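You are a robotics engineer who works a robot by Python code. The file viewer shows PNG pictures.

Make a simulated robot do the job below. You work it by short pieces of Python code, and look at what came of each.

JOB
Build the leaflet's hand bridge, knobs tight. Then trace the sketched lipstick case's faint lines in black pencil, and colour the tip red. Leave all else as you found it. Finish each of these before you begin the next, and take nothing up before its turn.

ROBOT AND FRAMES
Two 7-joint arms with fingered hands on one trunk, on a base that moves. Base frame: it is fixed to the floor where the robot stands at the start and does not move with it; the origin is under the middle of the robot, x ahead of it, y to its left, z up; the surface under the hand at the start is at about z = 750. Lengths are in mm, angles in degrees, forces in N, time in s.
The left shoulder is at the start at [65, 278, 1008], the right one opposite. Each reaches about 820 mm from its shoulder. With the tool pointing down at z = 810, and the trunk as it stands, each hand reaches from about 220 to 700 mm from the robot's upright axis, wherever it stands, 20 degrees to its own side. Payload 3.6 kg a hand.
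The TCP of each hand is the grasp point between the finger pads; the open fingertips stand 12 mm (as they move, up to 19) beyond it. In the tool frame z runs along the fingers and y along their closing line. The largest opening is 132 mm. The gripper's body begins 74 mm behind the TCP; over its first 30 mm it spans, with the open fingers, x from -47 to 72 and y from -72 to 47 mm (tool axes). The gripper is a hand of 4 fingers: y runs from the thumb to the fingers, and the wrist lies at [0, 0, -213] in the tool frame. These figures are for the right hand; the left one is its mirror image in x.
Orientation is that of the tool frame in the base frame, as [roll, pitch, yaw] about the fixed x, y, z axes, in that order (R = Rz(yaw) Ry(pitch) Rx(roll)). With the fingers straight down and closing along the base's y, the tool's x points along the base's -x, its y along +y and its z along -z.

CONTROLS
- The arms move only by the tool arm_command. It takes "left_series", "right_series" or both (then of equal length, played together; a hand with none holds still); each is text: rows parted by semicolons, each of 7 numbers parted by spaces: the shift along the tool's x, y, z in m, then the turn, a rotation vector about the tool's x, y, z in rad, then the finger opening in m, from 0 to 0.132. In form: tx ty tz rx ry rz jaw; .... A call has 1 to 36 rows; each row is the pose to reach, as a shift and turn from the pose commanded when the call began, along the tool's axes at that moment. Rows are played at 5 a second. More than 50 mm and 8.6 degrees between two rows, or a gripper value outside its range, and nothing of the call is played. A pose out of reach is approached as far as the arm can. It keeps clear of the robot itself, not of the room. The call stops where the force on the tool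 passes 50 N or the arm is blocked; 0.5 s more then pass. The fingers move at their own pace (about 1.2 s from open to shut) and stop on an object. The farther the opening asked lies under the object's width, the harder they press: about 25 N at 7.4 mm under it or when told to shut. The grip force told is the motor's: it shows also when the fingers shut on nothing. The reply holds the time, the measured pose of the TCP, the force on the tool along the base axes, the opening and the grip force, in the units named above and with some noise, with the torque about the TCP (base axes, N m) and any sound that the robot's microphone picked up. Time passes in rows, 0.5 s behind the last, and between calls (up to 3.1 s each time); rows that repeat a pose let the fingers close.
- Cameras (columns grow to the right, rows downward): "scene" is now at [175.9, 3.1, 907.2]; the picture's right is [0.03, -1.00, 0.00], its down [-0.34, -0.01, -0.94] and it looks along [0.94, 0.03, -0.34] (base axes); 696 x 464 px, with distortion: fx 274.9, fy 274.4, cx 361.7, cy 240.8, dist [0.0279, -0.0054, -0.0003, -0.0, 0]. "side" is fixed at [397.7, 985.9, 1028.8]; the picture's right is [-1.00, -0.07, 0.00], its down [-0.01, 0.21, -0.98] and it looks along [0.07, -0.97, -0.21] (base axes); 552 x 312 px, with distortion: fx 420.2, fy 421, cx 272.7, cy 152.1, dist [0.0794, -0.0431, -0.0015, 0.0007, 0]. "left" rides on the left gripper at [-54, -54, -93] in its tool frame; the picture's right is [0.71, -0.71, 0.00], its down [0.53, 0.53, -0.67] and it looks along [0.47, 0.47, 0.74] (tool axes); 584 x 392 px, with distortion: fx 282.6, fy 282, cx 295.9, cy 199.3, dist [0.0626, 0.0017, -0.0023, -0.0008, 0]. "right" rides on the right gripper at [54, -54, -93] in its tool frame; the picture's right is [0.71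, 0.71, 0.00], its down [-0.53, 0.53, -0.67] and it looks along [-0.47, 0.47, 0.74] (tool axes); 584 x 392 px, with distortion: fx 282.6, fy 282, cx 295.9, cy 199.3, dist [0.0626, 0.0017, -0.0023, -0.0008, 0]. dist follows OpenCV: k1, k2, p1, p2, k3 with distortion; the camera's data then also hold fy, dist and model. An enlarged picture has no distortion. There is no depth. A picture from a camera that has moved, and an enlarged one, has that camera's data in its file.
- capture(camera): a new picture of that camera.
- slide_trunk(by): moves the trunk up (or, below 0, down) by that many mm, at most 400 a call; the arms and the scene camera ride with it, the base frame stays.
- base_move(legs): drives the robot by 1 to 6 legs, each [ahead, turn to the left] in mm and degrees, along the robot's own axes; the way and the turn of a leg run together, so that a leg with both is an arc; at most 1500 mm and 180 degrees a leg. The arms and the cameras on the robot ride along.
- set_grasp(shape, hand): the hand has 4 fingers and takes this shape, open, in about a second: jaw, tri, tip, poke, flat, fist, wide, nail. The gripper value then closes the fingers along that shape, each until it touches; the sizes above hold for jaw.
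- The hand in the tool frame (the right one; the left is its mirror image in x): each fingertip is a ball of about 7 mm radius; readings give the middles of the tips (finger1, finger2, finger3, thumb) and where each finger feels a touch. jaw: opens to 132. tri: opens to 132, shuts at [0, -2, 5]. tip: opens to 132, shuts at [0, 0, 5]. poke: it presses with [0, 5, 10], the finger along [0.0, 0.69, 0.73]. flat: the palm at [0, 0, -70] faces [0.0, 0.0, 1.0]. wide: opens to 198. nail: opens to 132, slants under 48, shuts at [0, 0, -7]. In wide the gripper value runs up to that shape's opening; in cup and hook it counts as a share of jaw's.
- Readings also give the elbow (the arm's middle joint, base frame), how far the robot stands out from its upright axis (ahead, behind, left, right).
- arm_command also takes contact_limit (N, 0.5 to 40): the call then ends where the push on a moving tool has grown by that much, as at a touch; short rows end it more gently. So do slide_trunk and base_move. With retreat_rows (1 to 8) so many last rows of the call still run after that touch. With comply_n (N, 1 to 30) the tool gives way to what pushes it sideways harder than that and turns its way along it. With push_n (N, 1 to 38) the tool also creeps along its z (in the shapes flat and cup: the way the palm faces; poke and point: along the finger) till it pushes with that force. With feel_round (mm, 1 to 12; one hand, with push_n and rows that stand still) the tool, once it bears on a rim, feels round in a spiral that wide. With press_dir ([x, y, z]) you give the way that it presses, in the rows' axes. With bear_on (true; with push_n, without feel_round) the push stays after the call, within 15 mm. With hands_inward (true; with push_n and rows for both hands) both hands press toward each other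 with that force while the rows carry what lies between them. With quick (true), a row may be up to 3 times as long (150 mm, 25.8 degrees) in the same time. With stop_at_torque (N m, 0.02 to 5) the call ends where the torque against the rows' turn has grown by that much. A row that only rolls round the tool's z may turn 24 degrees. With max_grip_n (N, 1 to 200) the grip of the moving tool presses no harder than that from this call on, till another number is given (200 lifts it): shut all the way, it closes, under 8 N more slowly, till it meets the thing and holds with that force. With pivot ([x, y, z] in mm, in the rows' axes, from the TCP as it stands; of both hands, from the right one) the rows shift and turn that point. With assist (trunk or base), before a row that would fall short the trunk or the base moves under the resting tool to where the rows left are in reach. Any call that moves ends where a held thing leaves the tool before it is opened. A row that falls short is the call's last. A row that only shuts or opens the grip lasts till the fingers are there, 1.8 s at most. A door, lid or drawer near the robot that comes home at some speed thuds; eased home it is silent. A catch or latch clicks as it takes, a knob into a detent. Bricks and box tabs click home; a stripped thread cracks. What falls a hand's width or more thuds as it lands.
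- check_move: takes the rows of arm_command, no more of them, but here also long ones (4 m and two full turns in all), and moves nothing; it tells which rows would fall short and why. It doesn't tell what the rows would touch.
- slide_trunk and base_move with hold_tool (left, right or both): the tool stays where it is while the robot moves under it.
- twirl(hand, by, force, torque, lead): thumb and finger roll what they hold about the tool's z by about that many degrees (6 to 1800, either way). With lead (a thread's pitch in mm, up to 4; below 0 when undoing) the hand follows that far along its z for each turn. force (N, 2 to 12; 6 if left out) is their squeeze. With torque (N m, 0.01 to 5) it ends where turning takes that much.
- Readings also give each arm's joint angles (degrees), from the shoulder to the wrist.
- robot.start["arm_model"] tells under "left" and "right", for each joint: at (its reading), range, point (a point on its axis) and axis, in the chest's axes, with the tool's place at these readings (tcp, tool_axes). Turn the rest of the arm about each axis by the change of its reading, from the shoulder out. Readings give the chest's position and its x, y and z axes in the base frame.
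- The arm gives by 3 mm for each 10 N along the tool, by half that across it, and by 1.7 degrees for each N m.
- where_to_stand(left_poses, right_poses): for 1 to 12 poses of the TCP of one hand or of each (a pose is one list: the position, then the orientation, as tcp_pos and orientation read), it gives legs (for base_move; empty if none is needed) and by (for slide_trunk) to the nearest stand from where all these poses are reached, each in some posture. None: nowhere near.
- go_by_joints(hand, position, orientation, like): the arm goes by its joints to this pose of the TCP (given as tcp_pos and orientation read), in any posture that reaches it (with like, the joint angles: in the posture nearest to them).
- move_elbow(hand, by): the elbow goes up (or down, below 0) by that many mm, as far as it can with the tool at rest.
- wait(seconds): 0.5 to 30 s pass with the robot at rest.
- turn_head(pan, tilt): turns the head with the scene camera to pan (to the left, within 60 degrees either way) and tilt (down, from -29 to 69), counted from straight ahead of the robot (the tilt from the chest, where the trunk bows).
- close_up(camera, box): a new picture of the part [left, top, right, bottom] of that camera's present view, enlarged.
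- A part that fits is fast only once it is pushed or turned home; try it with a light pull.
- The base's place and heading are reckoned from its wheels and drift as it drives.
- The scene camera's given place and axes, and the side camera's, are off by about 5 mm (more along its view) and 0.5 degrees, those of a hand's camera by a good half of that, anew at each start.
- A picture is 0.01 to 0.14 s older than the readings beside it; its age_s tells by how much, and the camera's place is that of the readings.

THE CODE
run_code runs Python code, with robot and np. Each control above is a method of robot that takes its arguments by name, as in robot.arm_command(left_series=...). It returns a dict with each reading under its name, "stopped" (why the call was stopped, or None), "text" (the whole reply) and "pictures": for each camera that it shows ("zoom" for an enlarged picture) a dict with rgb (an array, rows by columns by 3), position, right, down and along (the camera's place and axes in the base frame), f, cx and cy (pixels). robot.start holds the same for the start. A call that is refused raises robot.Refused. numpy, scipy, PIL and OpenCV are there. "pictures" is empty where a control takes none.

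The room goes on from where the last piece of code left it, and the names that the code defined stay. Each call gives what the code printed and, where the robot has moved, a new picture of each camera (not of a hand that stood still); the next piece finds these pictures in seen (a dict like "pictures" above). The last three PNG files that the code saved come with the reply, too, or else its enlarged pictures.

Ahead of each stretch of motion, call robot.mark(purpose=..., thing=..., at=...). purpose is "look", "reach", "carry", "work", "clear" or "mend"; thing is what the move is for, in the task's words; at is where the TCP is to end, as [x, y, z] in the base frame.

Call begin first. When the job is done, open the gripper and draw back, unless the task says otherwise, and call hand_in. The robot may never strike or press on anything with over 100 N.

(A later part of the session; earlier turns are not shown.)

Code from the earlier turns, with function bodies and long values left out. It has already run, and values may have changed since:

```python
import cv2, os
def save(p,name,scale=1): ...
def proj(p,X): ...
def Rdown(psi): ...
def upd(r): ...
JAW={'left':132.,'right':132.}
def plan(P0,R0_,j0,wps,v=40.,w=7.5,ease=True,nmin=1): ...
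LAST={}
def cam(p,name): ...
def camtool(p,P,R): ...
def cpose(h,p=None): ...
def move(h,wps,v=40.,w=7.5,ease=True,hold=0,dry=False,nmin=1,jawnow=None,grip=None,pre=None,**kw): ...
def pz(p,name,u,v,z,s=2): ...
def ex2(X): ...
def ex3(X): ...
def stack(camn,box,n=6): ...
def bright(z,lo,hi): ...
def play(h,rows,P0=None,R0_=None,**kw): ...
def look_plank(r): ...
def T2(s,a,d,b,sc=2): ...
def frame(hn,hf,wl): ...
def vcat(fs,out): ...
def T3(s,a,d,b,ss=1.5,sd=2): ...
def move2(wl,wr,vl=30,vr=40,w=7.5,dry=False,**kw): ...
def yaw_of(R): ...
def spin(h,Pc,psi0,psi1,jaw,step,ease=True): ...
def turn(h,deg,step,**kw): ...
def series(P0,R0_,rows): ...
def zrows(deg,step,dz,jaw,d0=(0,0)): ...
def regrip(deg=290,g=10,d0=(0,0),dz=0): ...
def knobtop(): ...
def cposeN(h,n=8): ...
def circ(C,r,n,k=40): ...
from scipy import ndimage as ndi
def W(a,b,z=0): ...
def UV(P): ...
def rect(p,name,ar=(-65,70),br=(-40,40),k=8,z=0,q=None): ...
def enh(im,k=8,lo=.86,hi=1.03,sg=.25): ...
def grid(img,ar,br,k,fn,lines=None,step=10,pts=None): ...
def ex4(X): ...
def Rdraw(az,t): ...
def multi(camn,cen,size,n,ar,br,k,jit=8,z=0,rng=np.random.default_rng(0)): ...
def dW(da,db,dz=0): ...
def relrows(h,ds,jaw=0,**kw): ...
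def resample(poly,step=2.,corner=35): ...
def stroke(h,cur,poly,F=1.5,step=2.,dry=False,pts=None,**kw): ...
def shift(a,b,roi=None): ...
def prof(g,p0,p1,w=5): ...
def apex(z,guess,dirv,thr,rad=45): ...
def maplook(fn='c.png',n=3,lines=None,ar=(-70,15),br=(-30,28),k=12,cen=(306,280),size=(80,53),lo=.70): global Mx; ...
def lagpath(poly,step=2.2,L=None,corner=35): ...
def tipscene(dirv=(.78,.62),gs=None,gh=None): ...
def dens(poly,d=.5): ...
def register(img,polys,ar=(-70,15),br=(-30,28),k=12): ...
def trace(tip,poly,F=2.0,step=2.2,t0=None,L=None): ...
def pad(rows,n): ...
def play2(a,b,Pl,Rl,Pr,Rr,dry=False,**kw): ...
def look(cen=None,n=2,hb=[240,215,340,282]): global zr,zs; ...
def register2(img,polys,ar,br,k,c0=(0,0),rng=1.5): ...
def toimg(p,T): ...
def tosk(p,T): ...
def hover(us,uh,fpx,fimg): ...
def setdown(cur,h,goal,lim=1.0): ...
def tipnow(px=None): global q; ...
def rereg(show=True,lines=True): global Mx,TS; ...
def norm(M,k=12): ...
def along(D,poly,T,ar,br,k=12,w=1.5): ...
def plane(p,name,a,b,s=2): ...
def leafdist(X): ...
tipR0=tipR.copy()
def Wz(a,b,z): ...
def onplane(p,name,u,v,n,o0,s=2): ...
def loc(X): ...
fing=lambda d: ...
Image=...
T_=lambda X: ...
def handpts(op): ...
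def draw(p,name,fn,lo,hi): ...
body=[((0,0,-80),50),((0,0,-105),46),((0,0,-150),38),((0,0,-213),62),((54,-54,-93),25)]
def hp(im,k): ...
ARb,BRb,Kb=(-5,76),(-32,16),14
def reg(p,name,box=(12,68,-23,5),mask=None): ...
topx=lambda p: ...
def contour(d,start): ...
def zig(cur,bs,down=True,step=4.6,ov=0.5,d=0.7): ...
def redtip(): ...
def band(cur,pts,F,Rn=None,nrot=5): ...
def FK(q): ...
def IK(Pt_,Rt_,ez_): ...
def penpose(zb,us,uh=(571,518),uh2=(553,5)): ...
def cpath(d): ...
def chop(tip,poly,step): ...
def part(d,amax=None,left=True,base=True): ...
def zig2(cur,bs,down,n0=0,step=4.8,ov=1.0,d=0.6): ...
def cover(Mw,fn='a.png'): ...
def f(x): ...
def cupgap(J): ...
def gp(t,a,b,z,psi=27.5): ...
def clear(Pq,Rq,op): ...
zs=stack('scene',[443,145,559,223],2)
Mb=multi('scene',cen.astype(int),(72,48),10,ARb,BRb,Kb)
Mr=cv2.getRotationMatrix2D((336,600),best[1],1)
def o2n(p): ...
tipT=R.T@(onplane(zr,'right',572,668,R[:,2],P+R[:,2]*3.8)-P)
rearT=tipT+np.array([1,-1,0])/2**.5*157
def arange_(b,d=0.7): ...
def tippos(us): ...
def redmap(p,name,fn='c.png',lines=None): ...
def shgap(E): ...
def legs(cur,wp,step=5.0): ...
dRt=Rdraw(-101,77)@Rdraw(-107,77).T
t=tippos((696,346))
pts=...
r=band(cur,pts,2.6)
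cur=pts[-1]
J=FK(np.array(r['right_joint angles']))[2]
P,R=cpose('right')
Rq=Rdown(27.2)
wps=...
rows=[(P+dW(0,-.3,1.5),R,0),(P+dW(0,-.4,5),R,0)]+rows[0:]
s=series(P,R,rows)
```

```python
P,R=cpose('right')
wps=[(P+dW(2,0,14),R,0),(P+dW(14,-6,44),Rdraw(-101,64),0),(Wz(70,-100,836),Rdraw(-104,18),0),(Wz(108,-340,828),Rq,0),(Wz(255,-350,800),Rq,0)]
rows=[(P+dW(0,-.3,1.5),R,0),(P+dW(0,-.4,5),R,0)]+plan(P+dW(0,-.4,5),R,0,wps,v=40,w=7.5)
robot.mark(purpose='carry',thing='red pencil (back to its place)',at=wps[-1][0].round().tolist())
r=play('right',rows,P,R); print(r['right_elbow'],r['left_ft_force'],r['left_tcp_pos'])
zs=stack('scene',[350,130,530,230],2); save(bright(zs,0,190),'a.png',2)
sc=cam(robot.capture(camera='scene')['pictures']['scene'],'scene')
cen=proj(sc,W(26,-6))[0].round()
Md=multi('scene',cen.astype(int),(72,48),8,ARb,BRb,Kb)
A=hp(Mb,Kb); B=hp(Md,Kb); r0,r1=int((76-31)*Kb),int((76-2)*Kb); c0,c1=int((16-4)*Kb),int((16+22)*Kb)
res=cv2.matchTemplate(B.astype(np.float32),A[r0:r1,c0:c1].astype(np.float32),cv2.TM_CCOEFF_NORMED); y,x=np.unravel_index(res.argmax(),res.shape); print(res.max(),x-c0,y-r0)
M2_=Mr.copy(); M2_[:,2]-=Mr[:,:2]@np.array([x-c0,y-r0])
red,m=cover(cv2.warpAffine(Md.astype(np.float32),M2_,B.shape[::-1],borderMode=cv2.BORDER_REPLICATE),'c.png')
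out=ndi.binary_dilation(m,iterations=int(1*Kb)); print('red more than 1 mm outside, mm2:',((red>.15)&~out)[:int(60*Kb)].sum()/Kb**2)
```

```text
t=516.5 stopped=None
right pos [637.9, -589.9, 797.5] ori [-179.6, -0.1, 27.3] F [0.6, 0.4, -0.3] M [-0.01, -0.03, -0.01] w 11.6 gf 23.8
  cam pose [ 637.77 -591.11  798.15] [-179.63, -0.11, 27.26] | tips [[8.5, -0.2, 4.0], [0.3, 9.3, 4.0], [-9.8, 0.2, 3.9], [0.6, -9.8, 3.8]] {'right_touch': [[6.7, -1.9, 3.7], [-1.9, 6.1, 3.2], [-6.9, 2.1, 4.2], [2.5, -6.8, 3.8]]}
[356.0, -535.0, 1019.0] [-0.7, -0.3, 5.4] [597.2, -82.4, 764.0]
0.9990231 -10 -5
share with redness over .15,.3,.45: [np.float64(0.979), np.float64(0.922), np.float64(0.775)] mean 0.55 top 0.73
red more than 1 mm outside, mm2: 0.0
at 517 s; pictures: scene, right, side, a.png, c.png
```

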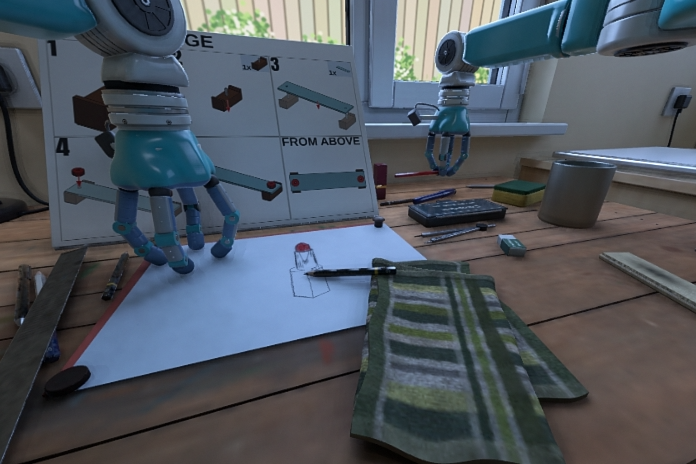

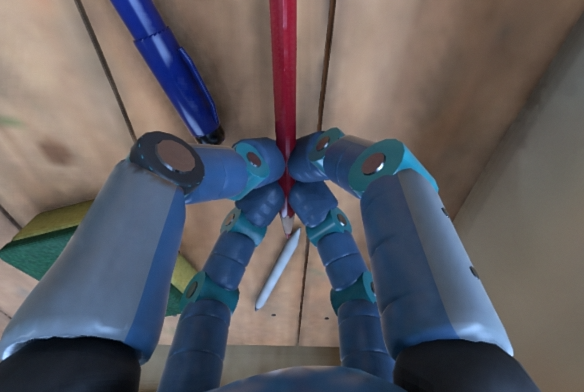

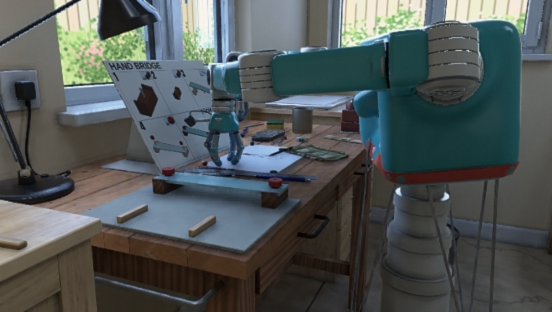

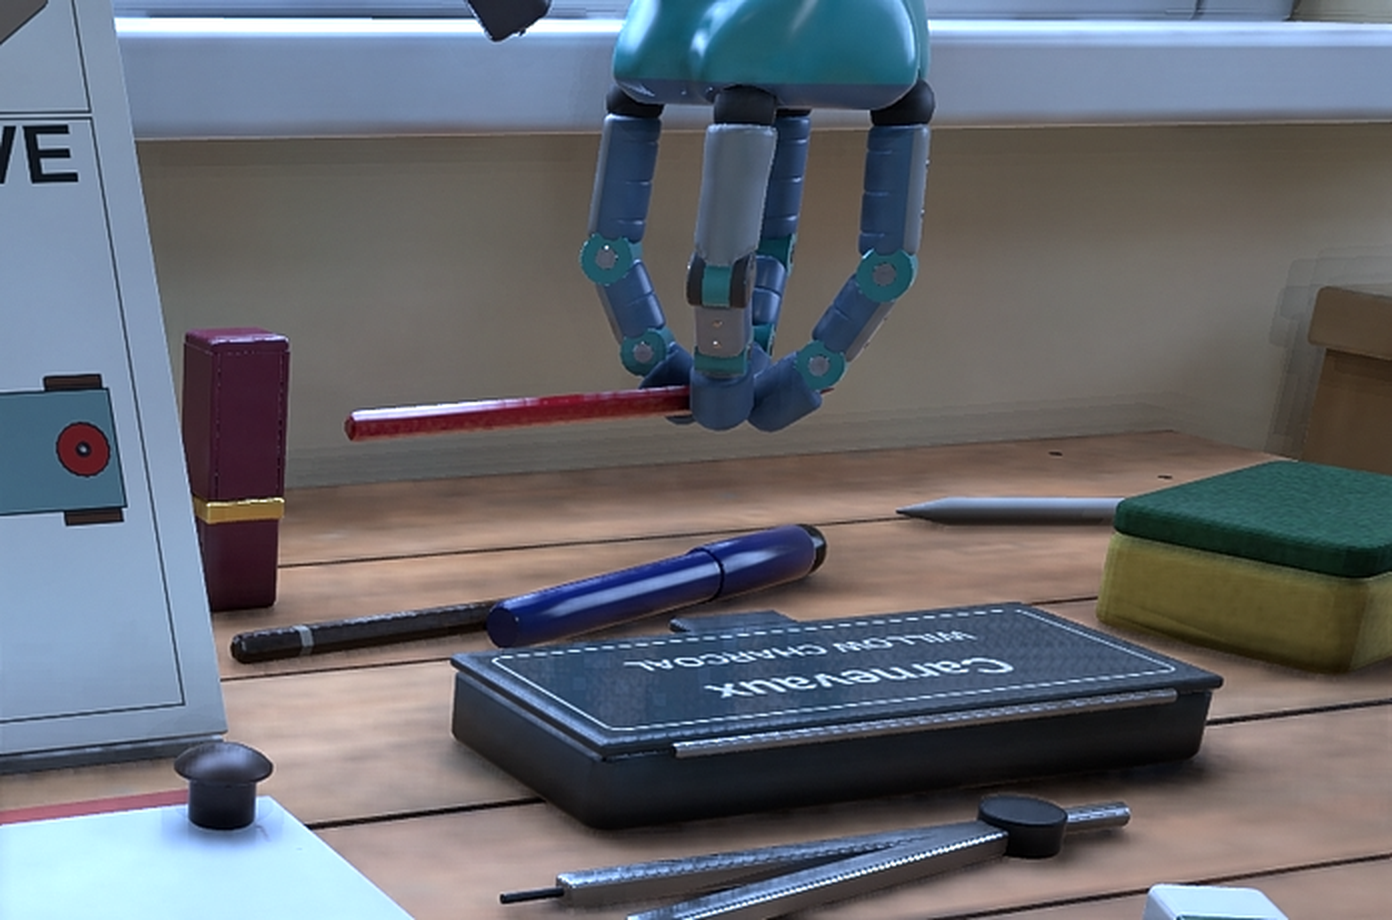

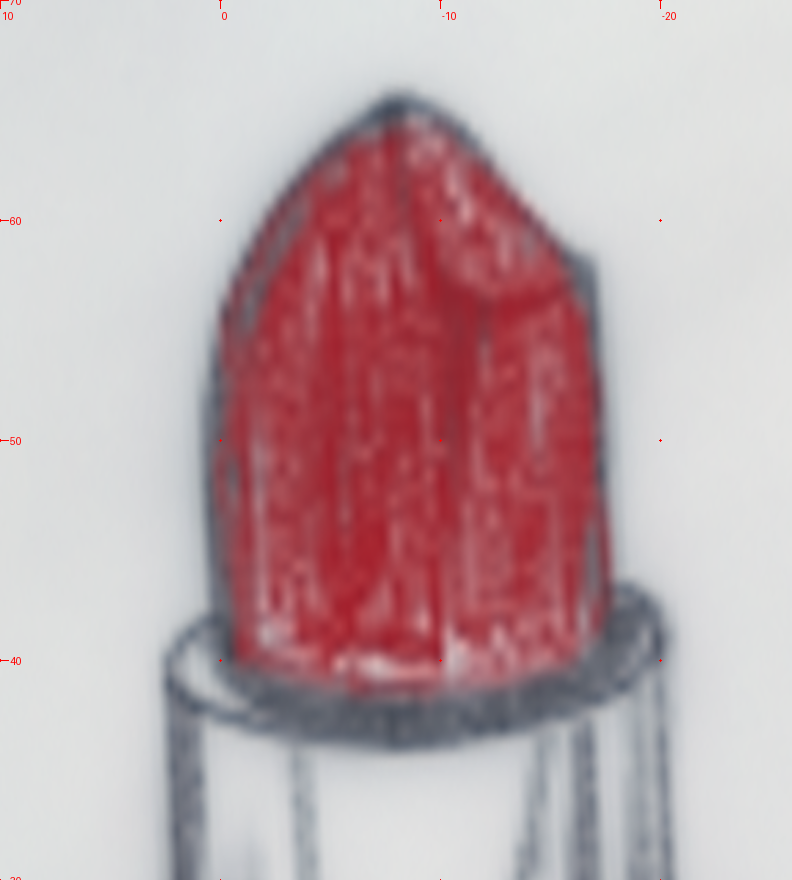

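```python
print('lipstick front',UV(pz(zs,'scene',215,608,750.5)),UV(pz(zs,'scene',276,603,750.5)))
P,R=cpose('right')
wps=[(Wz(271,-335,784),Rq,0),(Wz(273,-295,767),Rq,0)]
robot.mark(purpose='carry',thing='red pencil (back to its place)',at=Wz(273,-295,762).round().tolist())
r=move('right',wps,v=22,w=7)
zs=stack('scene',[350,130,530,230],1); save(bright(zs,0,190),'a.png',2)
r=relrows('right',[[0,0,-d] for d in (2,3.5,4.5,5.3,6.1,6.9,7.7,8.5)],contact_limit=1.5)
zs=stack('scene',[350,130,530,230],2); save(bright(zs,0,190),'b.png',2)
```

```text
lipstick front [ 235.48 -184.42] [ 235.46 -201.85]
t=518.2 stopped=None
right pos [675.4, -544.2, 767.7] ori [179.7, 0.1, 27.4] F [0.4, 0.0, -0.3] M [0.0, 0.02, 0.01] w 11.6 gf 24.1
  cam pose [ 673.91 -544.52  768.29] [179.58, 0.1, 27.31] | tips [[8.5, -0.2, 4.0], [0.3, 9.3, 4.0], [-9.8, 0.2, 3.9], [0.6, -9.8, 3.8]] {'right_touch': [[6.6, -1.7, 3.6], [-2.2, 7.2, 4.3], [-6.9, 2.3, 4.1], [1.7, -7.5, 4.6]]}
t=520.3 stopped=stopped in row 8 (right hand): the force on the tool changed by as much as was asked; the commanded pose now lies on the row's line, as far along as the tool got
right pos [674.8, -543.9, 761.7] ori [179.7, 0.0, 27.2] F [0.1, 0.0, 1.1] M [0.01, -0.01, 0.0] w 11.6 gf 24.5
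  cam pose [ 674.49 -543.77  761.96] [179.55, 0.15, 27.25] | tips [[8.5, -0.2, 4.0], [0.3, 9.3, 4.0], [-9.8, 0.2, 3.9], [0.6, -9.8, 3.8]] {'right_touch': [[6.3, -2.1, 3.8], [-2.6, 6.9, 3.9], [-6.6, 2.1, 3.5], [1.8, -7.3, 4.0]]}
at 520 s; pictures: scene, right, side, a.png, b.png
```

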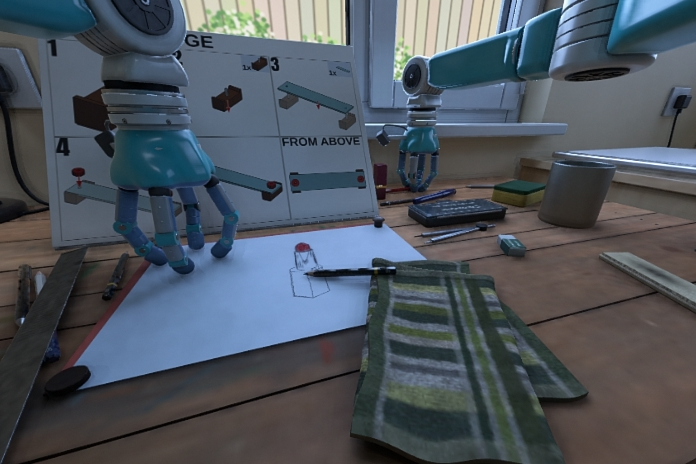

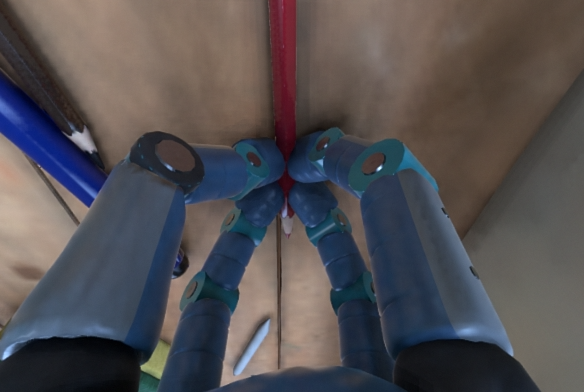

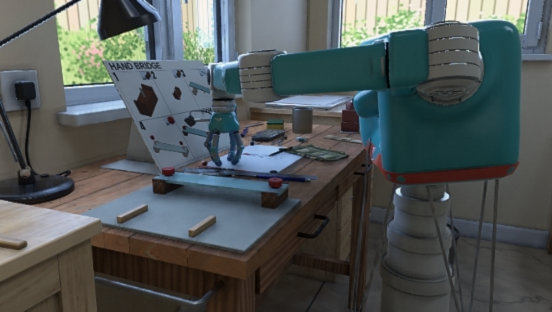

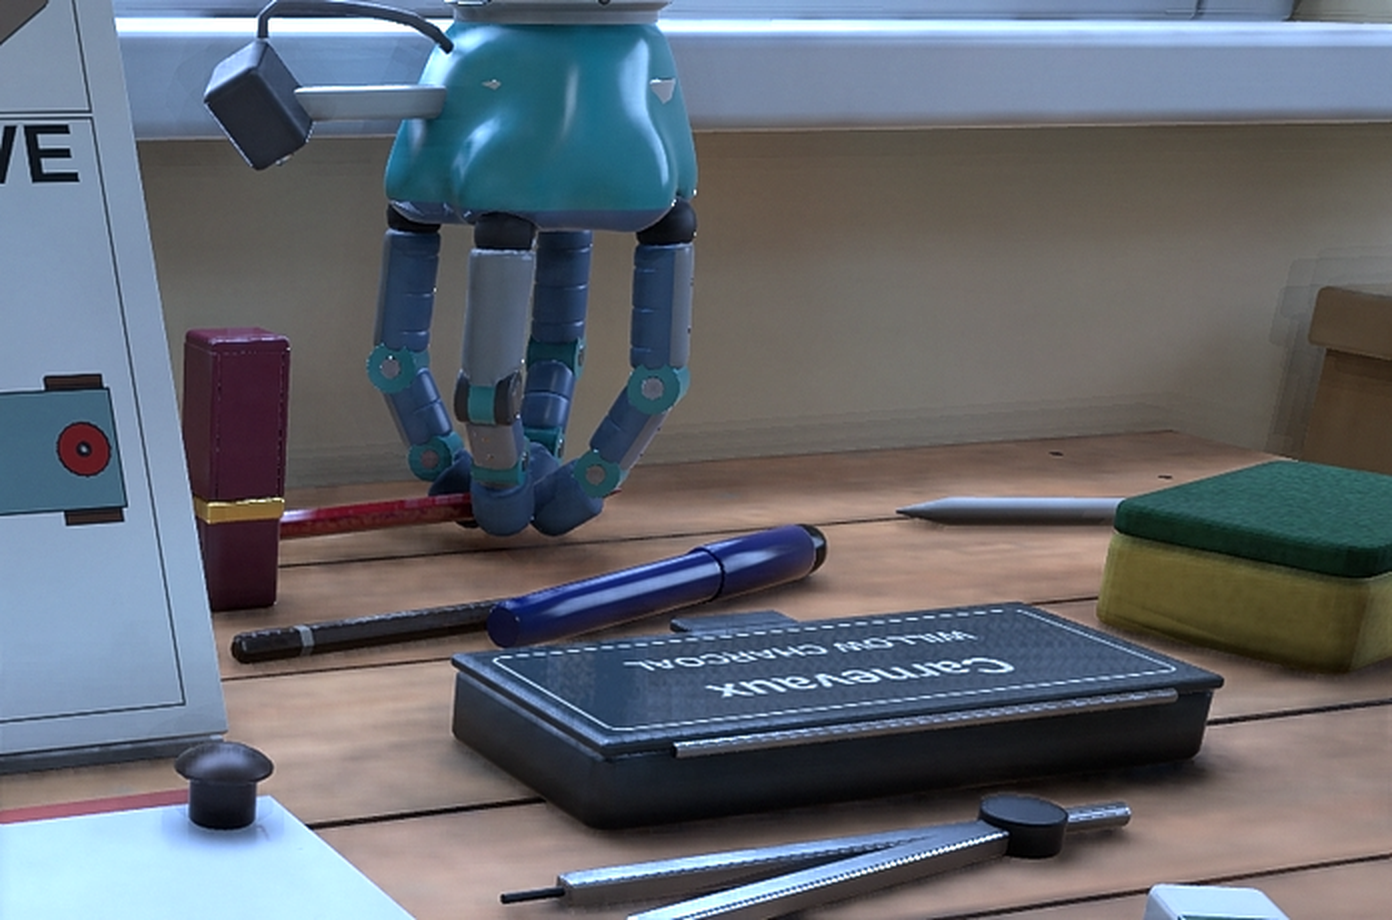

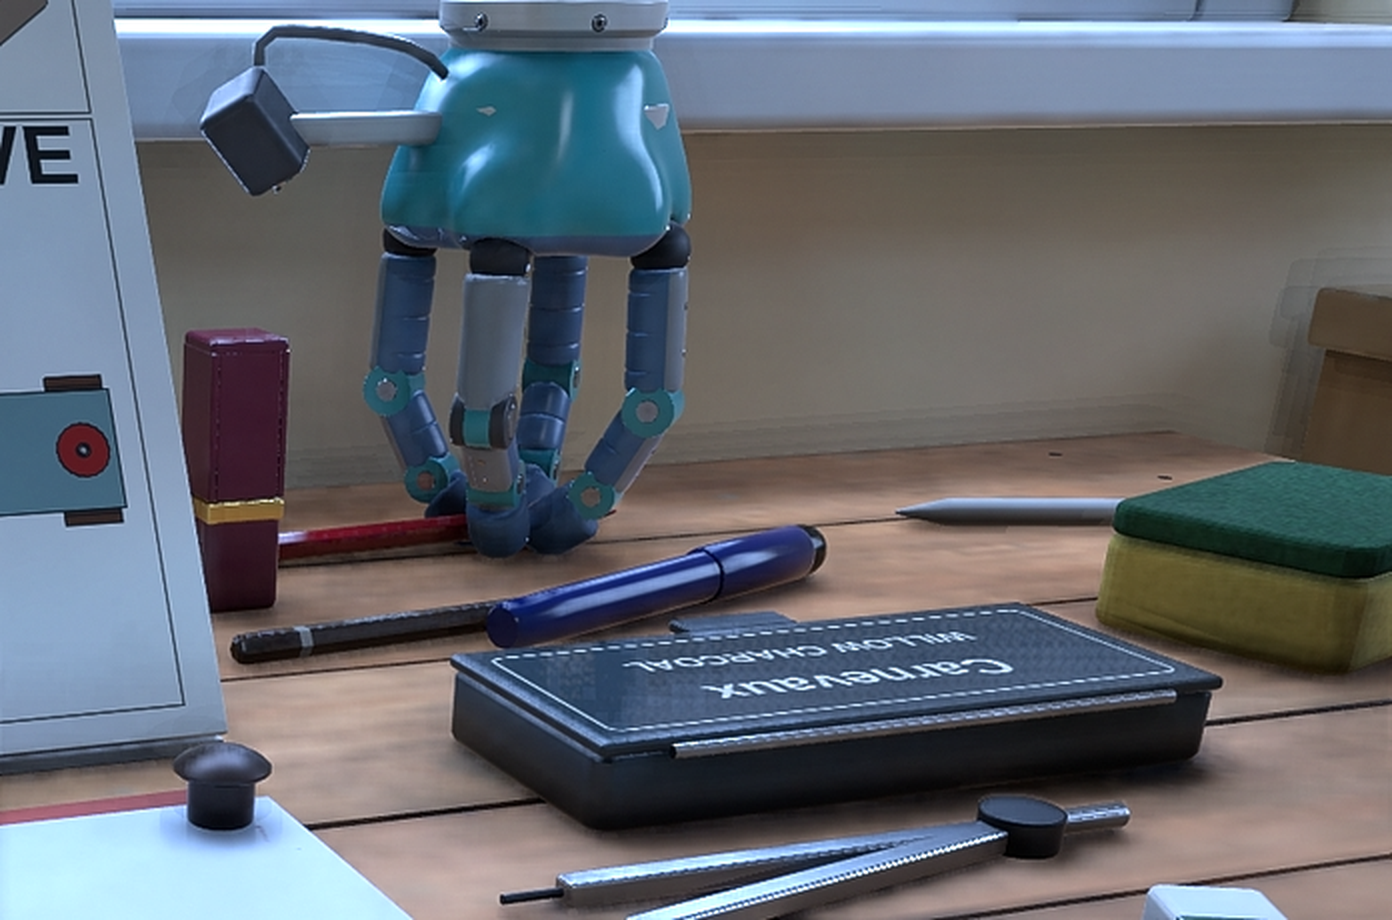

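```python
P,R=cpose('right'); Pl,Rl=cpose('left')
Pe=Wz(70,-270,905); Ple=np.array([455.,25.,905.])
rR=[(P+[0,0,1.5],R,24),(P+[0,0,2],R,24),(P+[0,0,2],R,24)]+plan(P+[0,0,2],R,24,[(P+dW(-3,-4,50),R,26),(Wz(190,-315,880),R,50),(Pe,R,110)],v=38,w=7)
rL=[(Pl+[0,0,2],Rl,40),(Pl+[0,0,6],Rl,40)]+plan(Pl+[0,0,6],Rl,40,[(Pl+[-5,0,60],Rl,45),(Ple,Rl,110)],v=26,w=7)
n=max(len(rR),len(rL)); rR+=[rR[-1]]*(n-len(rR)); rL+=[rL[-1]]*(n-len(rL))
sR,sL=series(P,R,rR),series(Pl,Rl,rL)
txt=robot.check_move(left_series=sL,right_series=sR)['text']; print(n,txt)
assert 'every row is in reach' in txt
robot.mark(purpose='clear',thing='red pencil and sheet',at=Pe.round().tolist())
r=upd(robot.arm_command(left_series=sL,right_series=sR)); LAST['r']=r; JAW['left']=JAW['right']=110; print(r['text'])
zs=stack('scene',[350,130,530,230],2); save(bright(zs,0,190),'a.png',2)
za=stack('scene',[230,215,420,340],3); save(bright(za,20,210),'b.png',2)
zd=stack('side',[100,130,340,265],2); save(bright(zd,0,180),'c.png',2)
```

```text
13 every row is in reach
left fingertips at the last pose, as now bent (base frame): [[464.0, 48.0, 897.0], [431.0, 32.0, 898.0], [446.0, -1.0, 898.0], [480.0, 14.0, 898.0]]
right fingertips at the last pose, as now bent (base frame): [[498.0, -449.0, 901.0], [494.0, -462.0, 901.0], [481.0, -458.0, 901.0], [486.0, -446.0, 901.0]]
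clock: 523.4
left_tcp_pos: [455.7, 23.9, 902.2]
left_orientation: [180.0, -0.1, -110.2]
left_ft_force: [0.9, -1.0, -0.1]
left_moment: [-0.01, 0.0, -0.02]
left_gripper_width: 107.3
left_gripper_force: 0.1
left_shape: jaw
left_fingertips: [[-60.5, -0.1, 4.8], [0.2, 61.7, 5.2], [60.8, 0.4, 4.9], [0.1, -62.1, 5.0]]
left_joint angles: [99.9, 32.2, -62.9, 110.8, -79.0, 97.8, 80.8]
left_elbow: [478.8, 307.4, 1072.5]
right_tcp_pos: [489.3, -453.8, 905.7]
right_orientation: [179.7, 0.0, 27.2]
right_ft_force: [0.3, 0.1, 0.6]
right_moment: [0.01, -0.02, 0.01]
right_gripper_width: 108.0
right_gripper_force: 0.1
right_shape: jaw
right_fingertips: [[60.9, 0.0, 6.2], [0.4, 60.9, 6.1], [-60.9, 0.5, 4.7], [-1.2, -61.2, 4.7]]
right_joint angles: [67.1, 103.0, -50.2, 113.5, 107.1, -92.3, 93.5]
right_elbow: [225.9, -574.7, 1100.8]
left joints allow a turn about the tool's z of: [250.0, -90.0]
right joints allow a turn about the tool's z of: [80.0, -260.0]
trunk travel left (down, up): [-282.0, 393.0]
robot x, y, heading: [105.8, 0.9, -0.4]
stands out: [452.0, 260.0, 369.0, 648.0]
chest position: [129.4, -0.5, 1005.7]
chest axes: [[0.994, -0.0011, -0.1093], [0.0011, 1.0, 0.0001], [0.1093, -0.0002, 0.994]]
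head pan, tilt: [-38.0, 24.0]
at 523 s; pictures: scene, right, left, side, a.png, b.png, c.png
```

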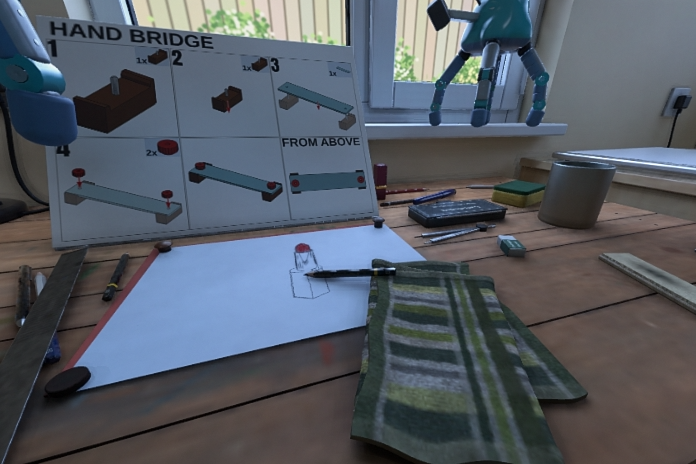

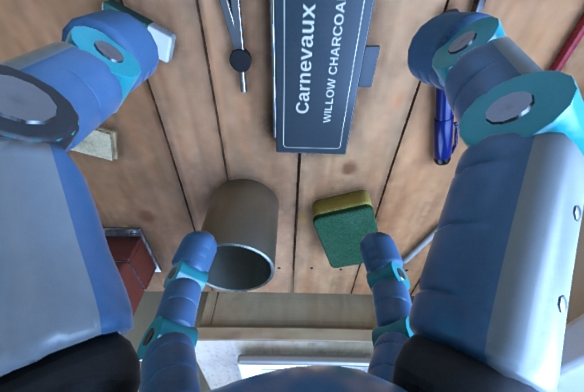

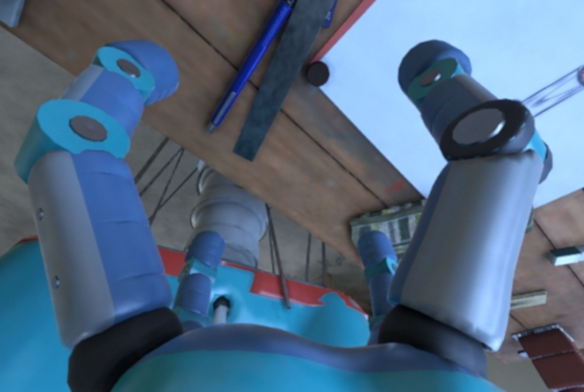

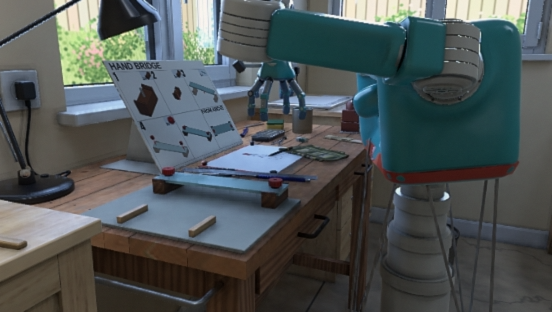

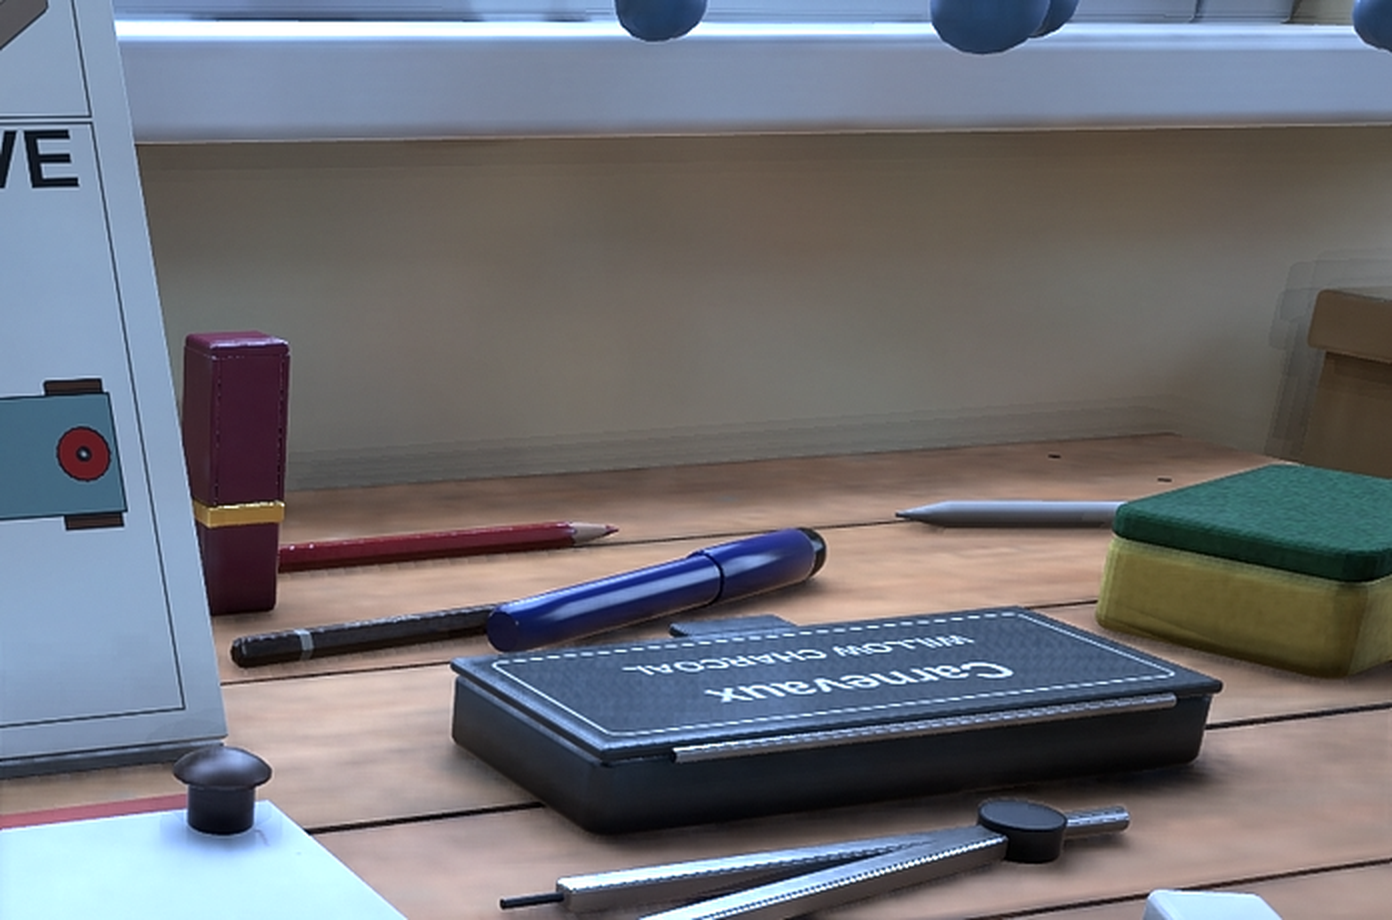

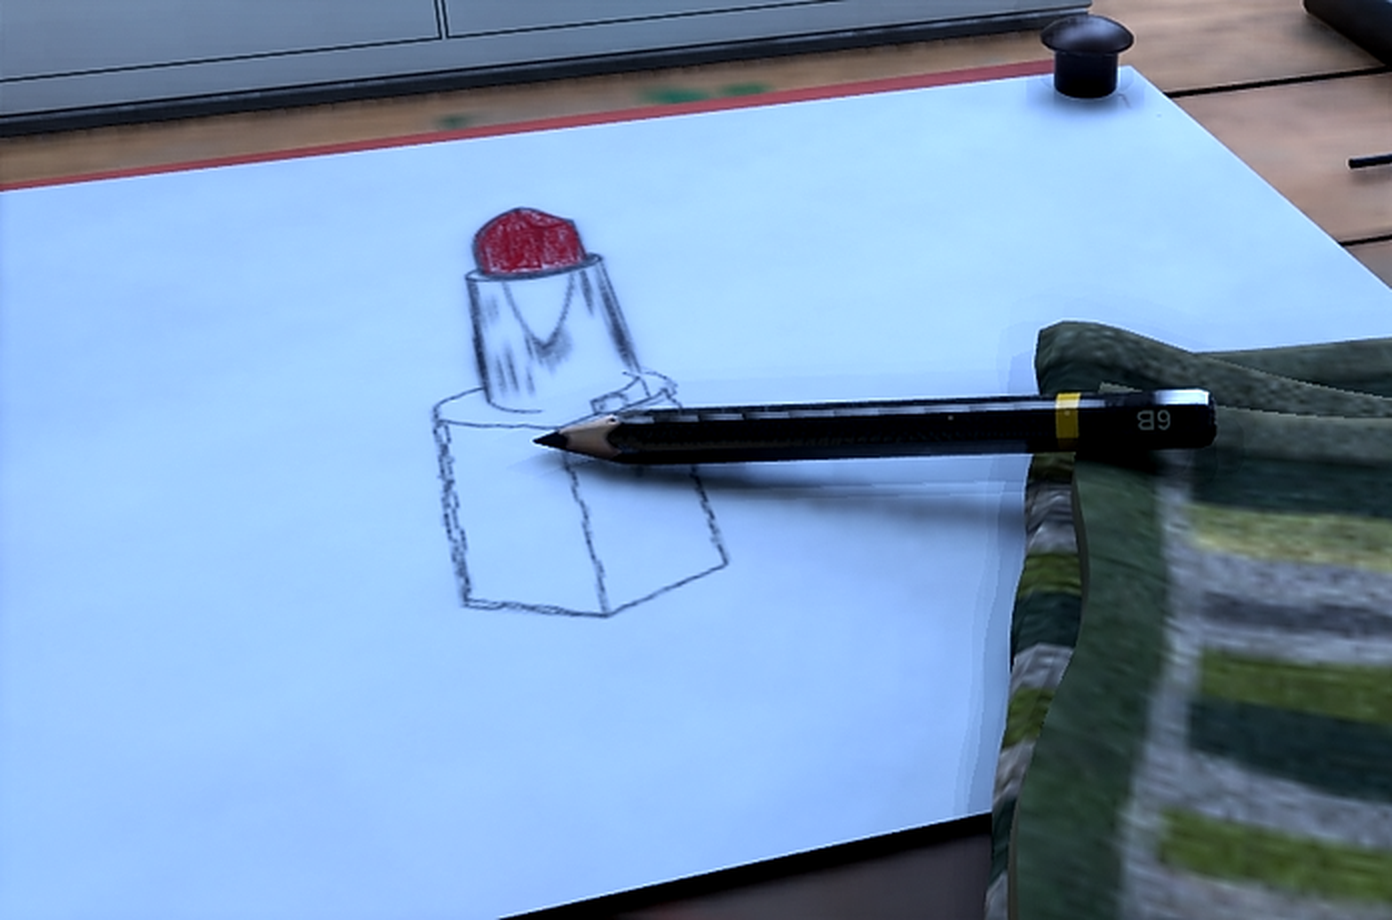

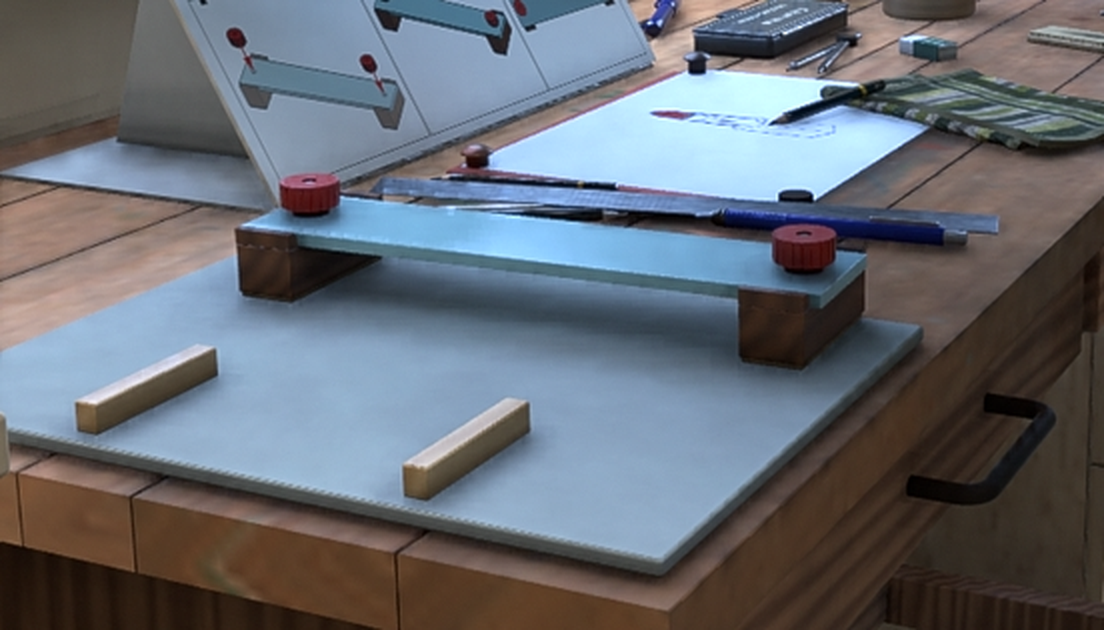

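```python
t1=pz(zs,'scene',619,529,754.2); t2=pz(zs,'scene',282,559,754.2); print('red tip off by',np.linalg.norm((t1-tipR0)[:2]).round(1),'azimuth',np.degrees(np.arctan2(*(t1-t2)[1::-1])).round(1),'was -107.8')
s0=robot.start['pictures']['scene']; now=robot.capture(camera='scene')['pictures']['scene']
b0=pz(s0,'scene',995,531,753); b1=pz(za,'scene',533,441,753); r0=pz(s0,'scene',1183,571,765); r1=pz(za,'scene',1214,417,765)
print('black tip',UV(b0).round(),UV(b1).round(),'rear',UV(r0).round(),UV(r1).round(),np.degrees(np.arctan2(*(b0-r0)[1::-1])).round(),np.degrees(np.arctan2(*(b1-r1)[1::-1])).round())
for nm,u0,u1,z_ in [('disc',(730,548),(134,755),757),('ball',(798,455),(329,492),758),('knob',(1179,494),(757,439),762)]:
    a=pz(s0,'scene',*u0,z_); b=pz(now,'scene',*u1,z_); print(nm,UV(a).round(),UV(b).round(),np.linalg.norm(a-b).round())
Image.fromarray(now['rgb']).resize((1392,928),Image.LANCZOS).save('a.png')
```

```text
red tip off by 2.1 azimuth -107.1 was -107.8
black tip [-11.   7.] [-25.   0.] rear [-58. -74.] [-66. -86.] 40.0 45.0
disc [-107.  153.] [-108.  150.] 3.0
ball [ 90. 163.] [ 87. 152.] 11.0
knob [  87. -115.] [  91. -129.] 15.0
at 523 s; pictures: a.png
```

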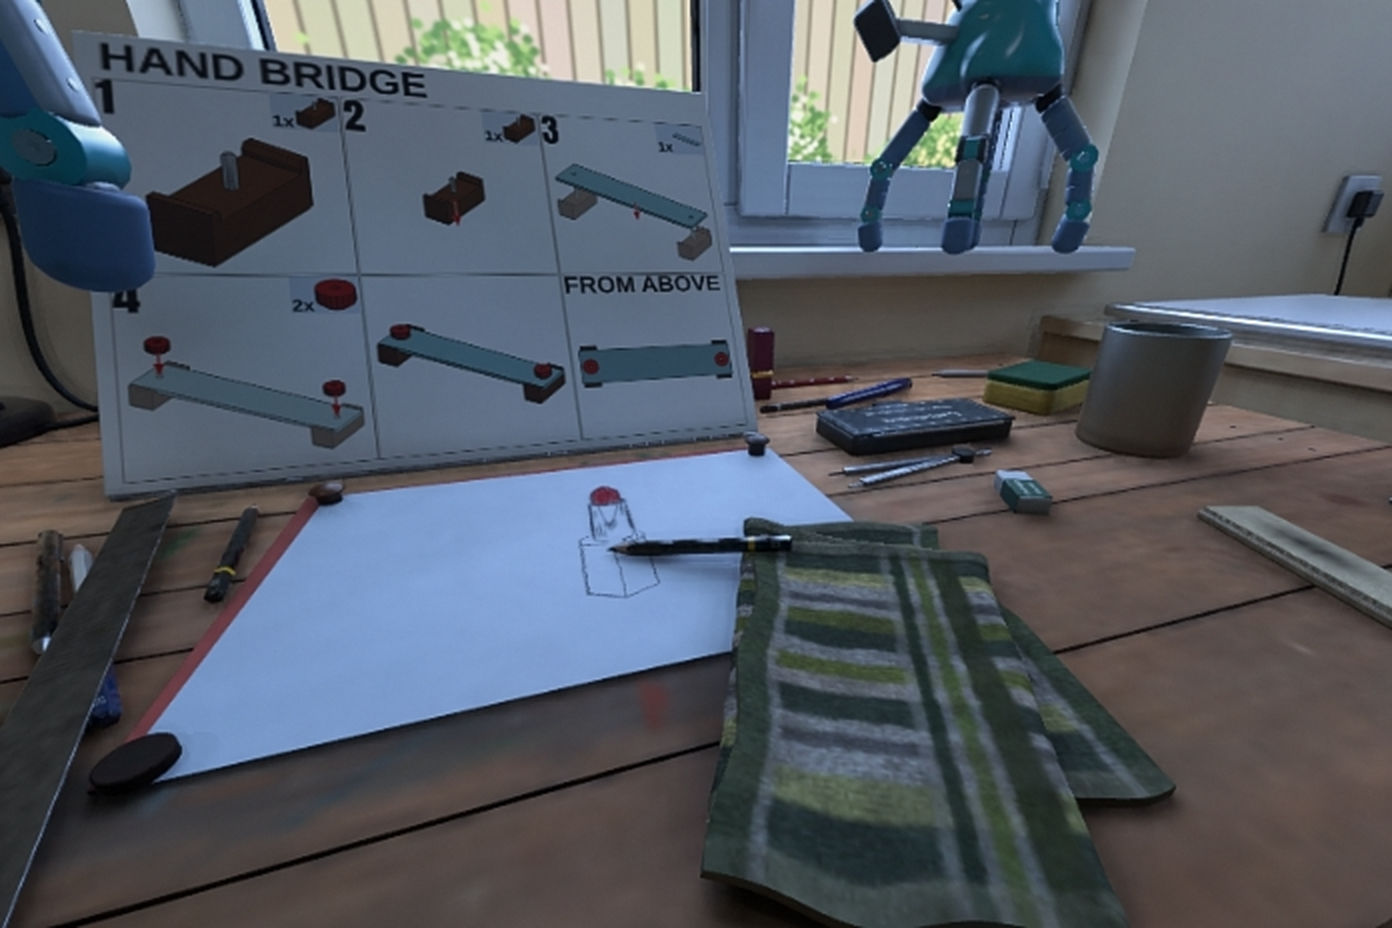

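Request:
hand_in()

```text
Handed in.
```

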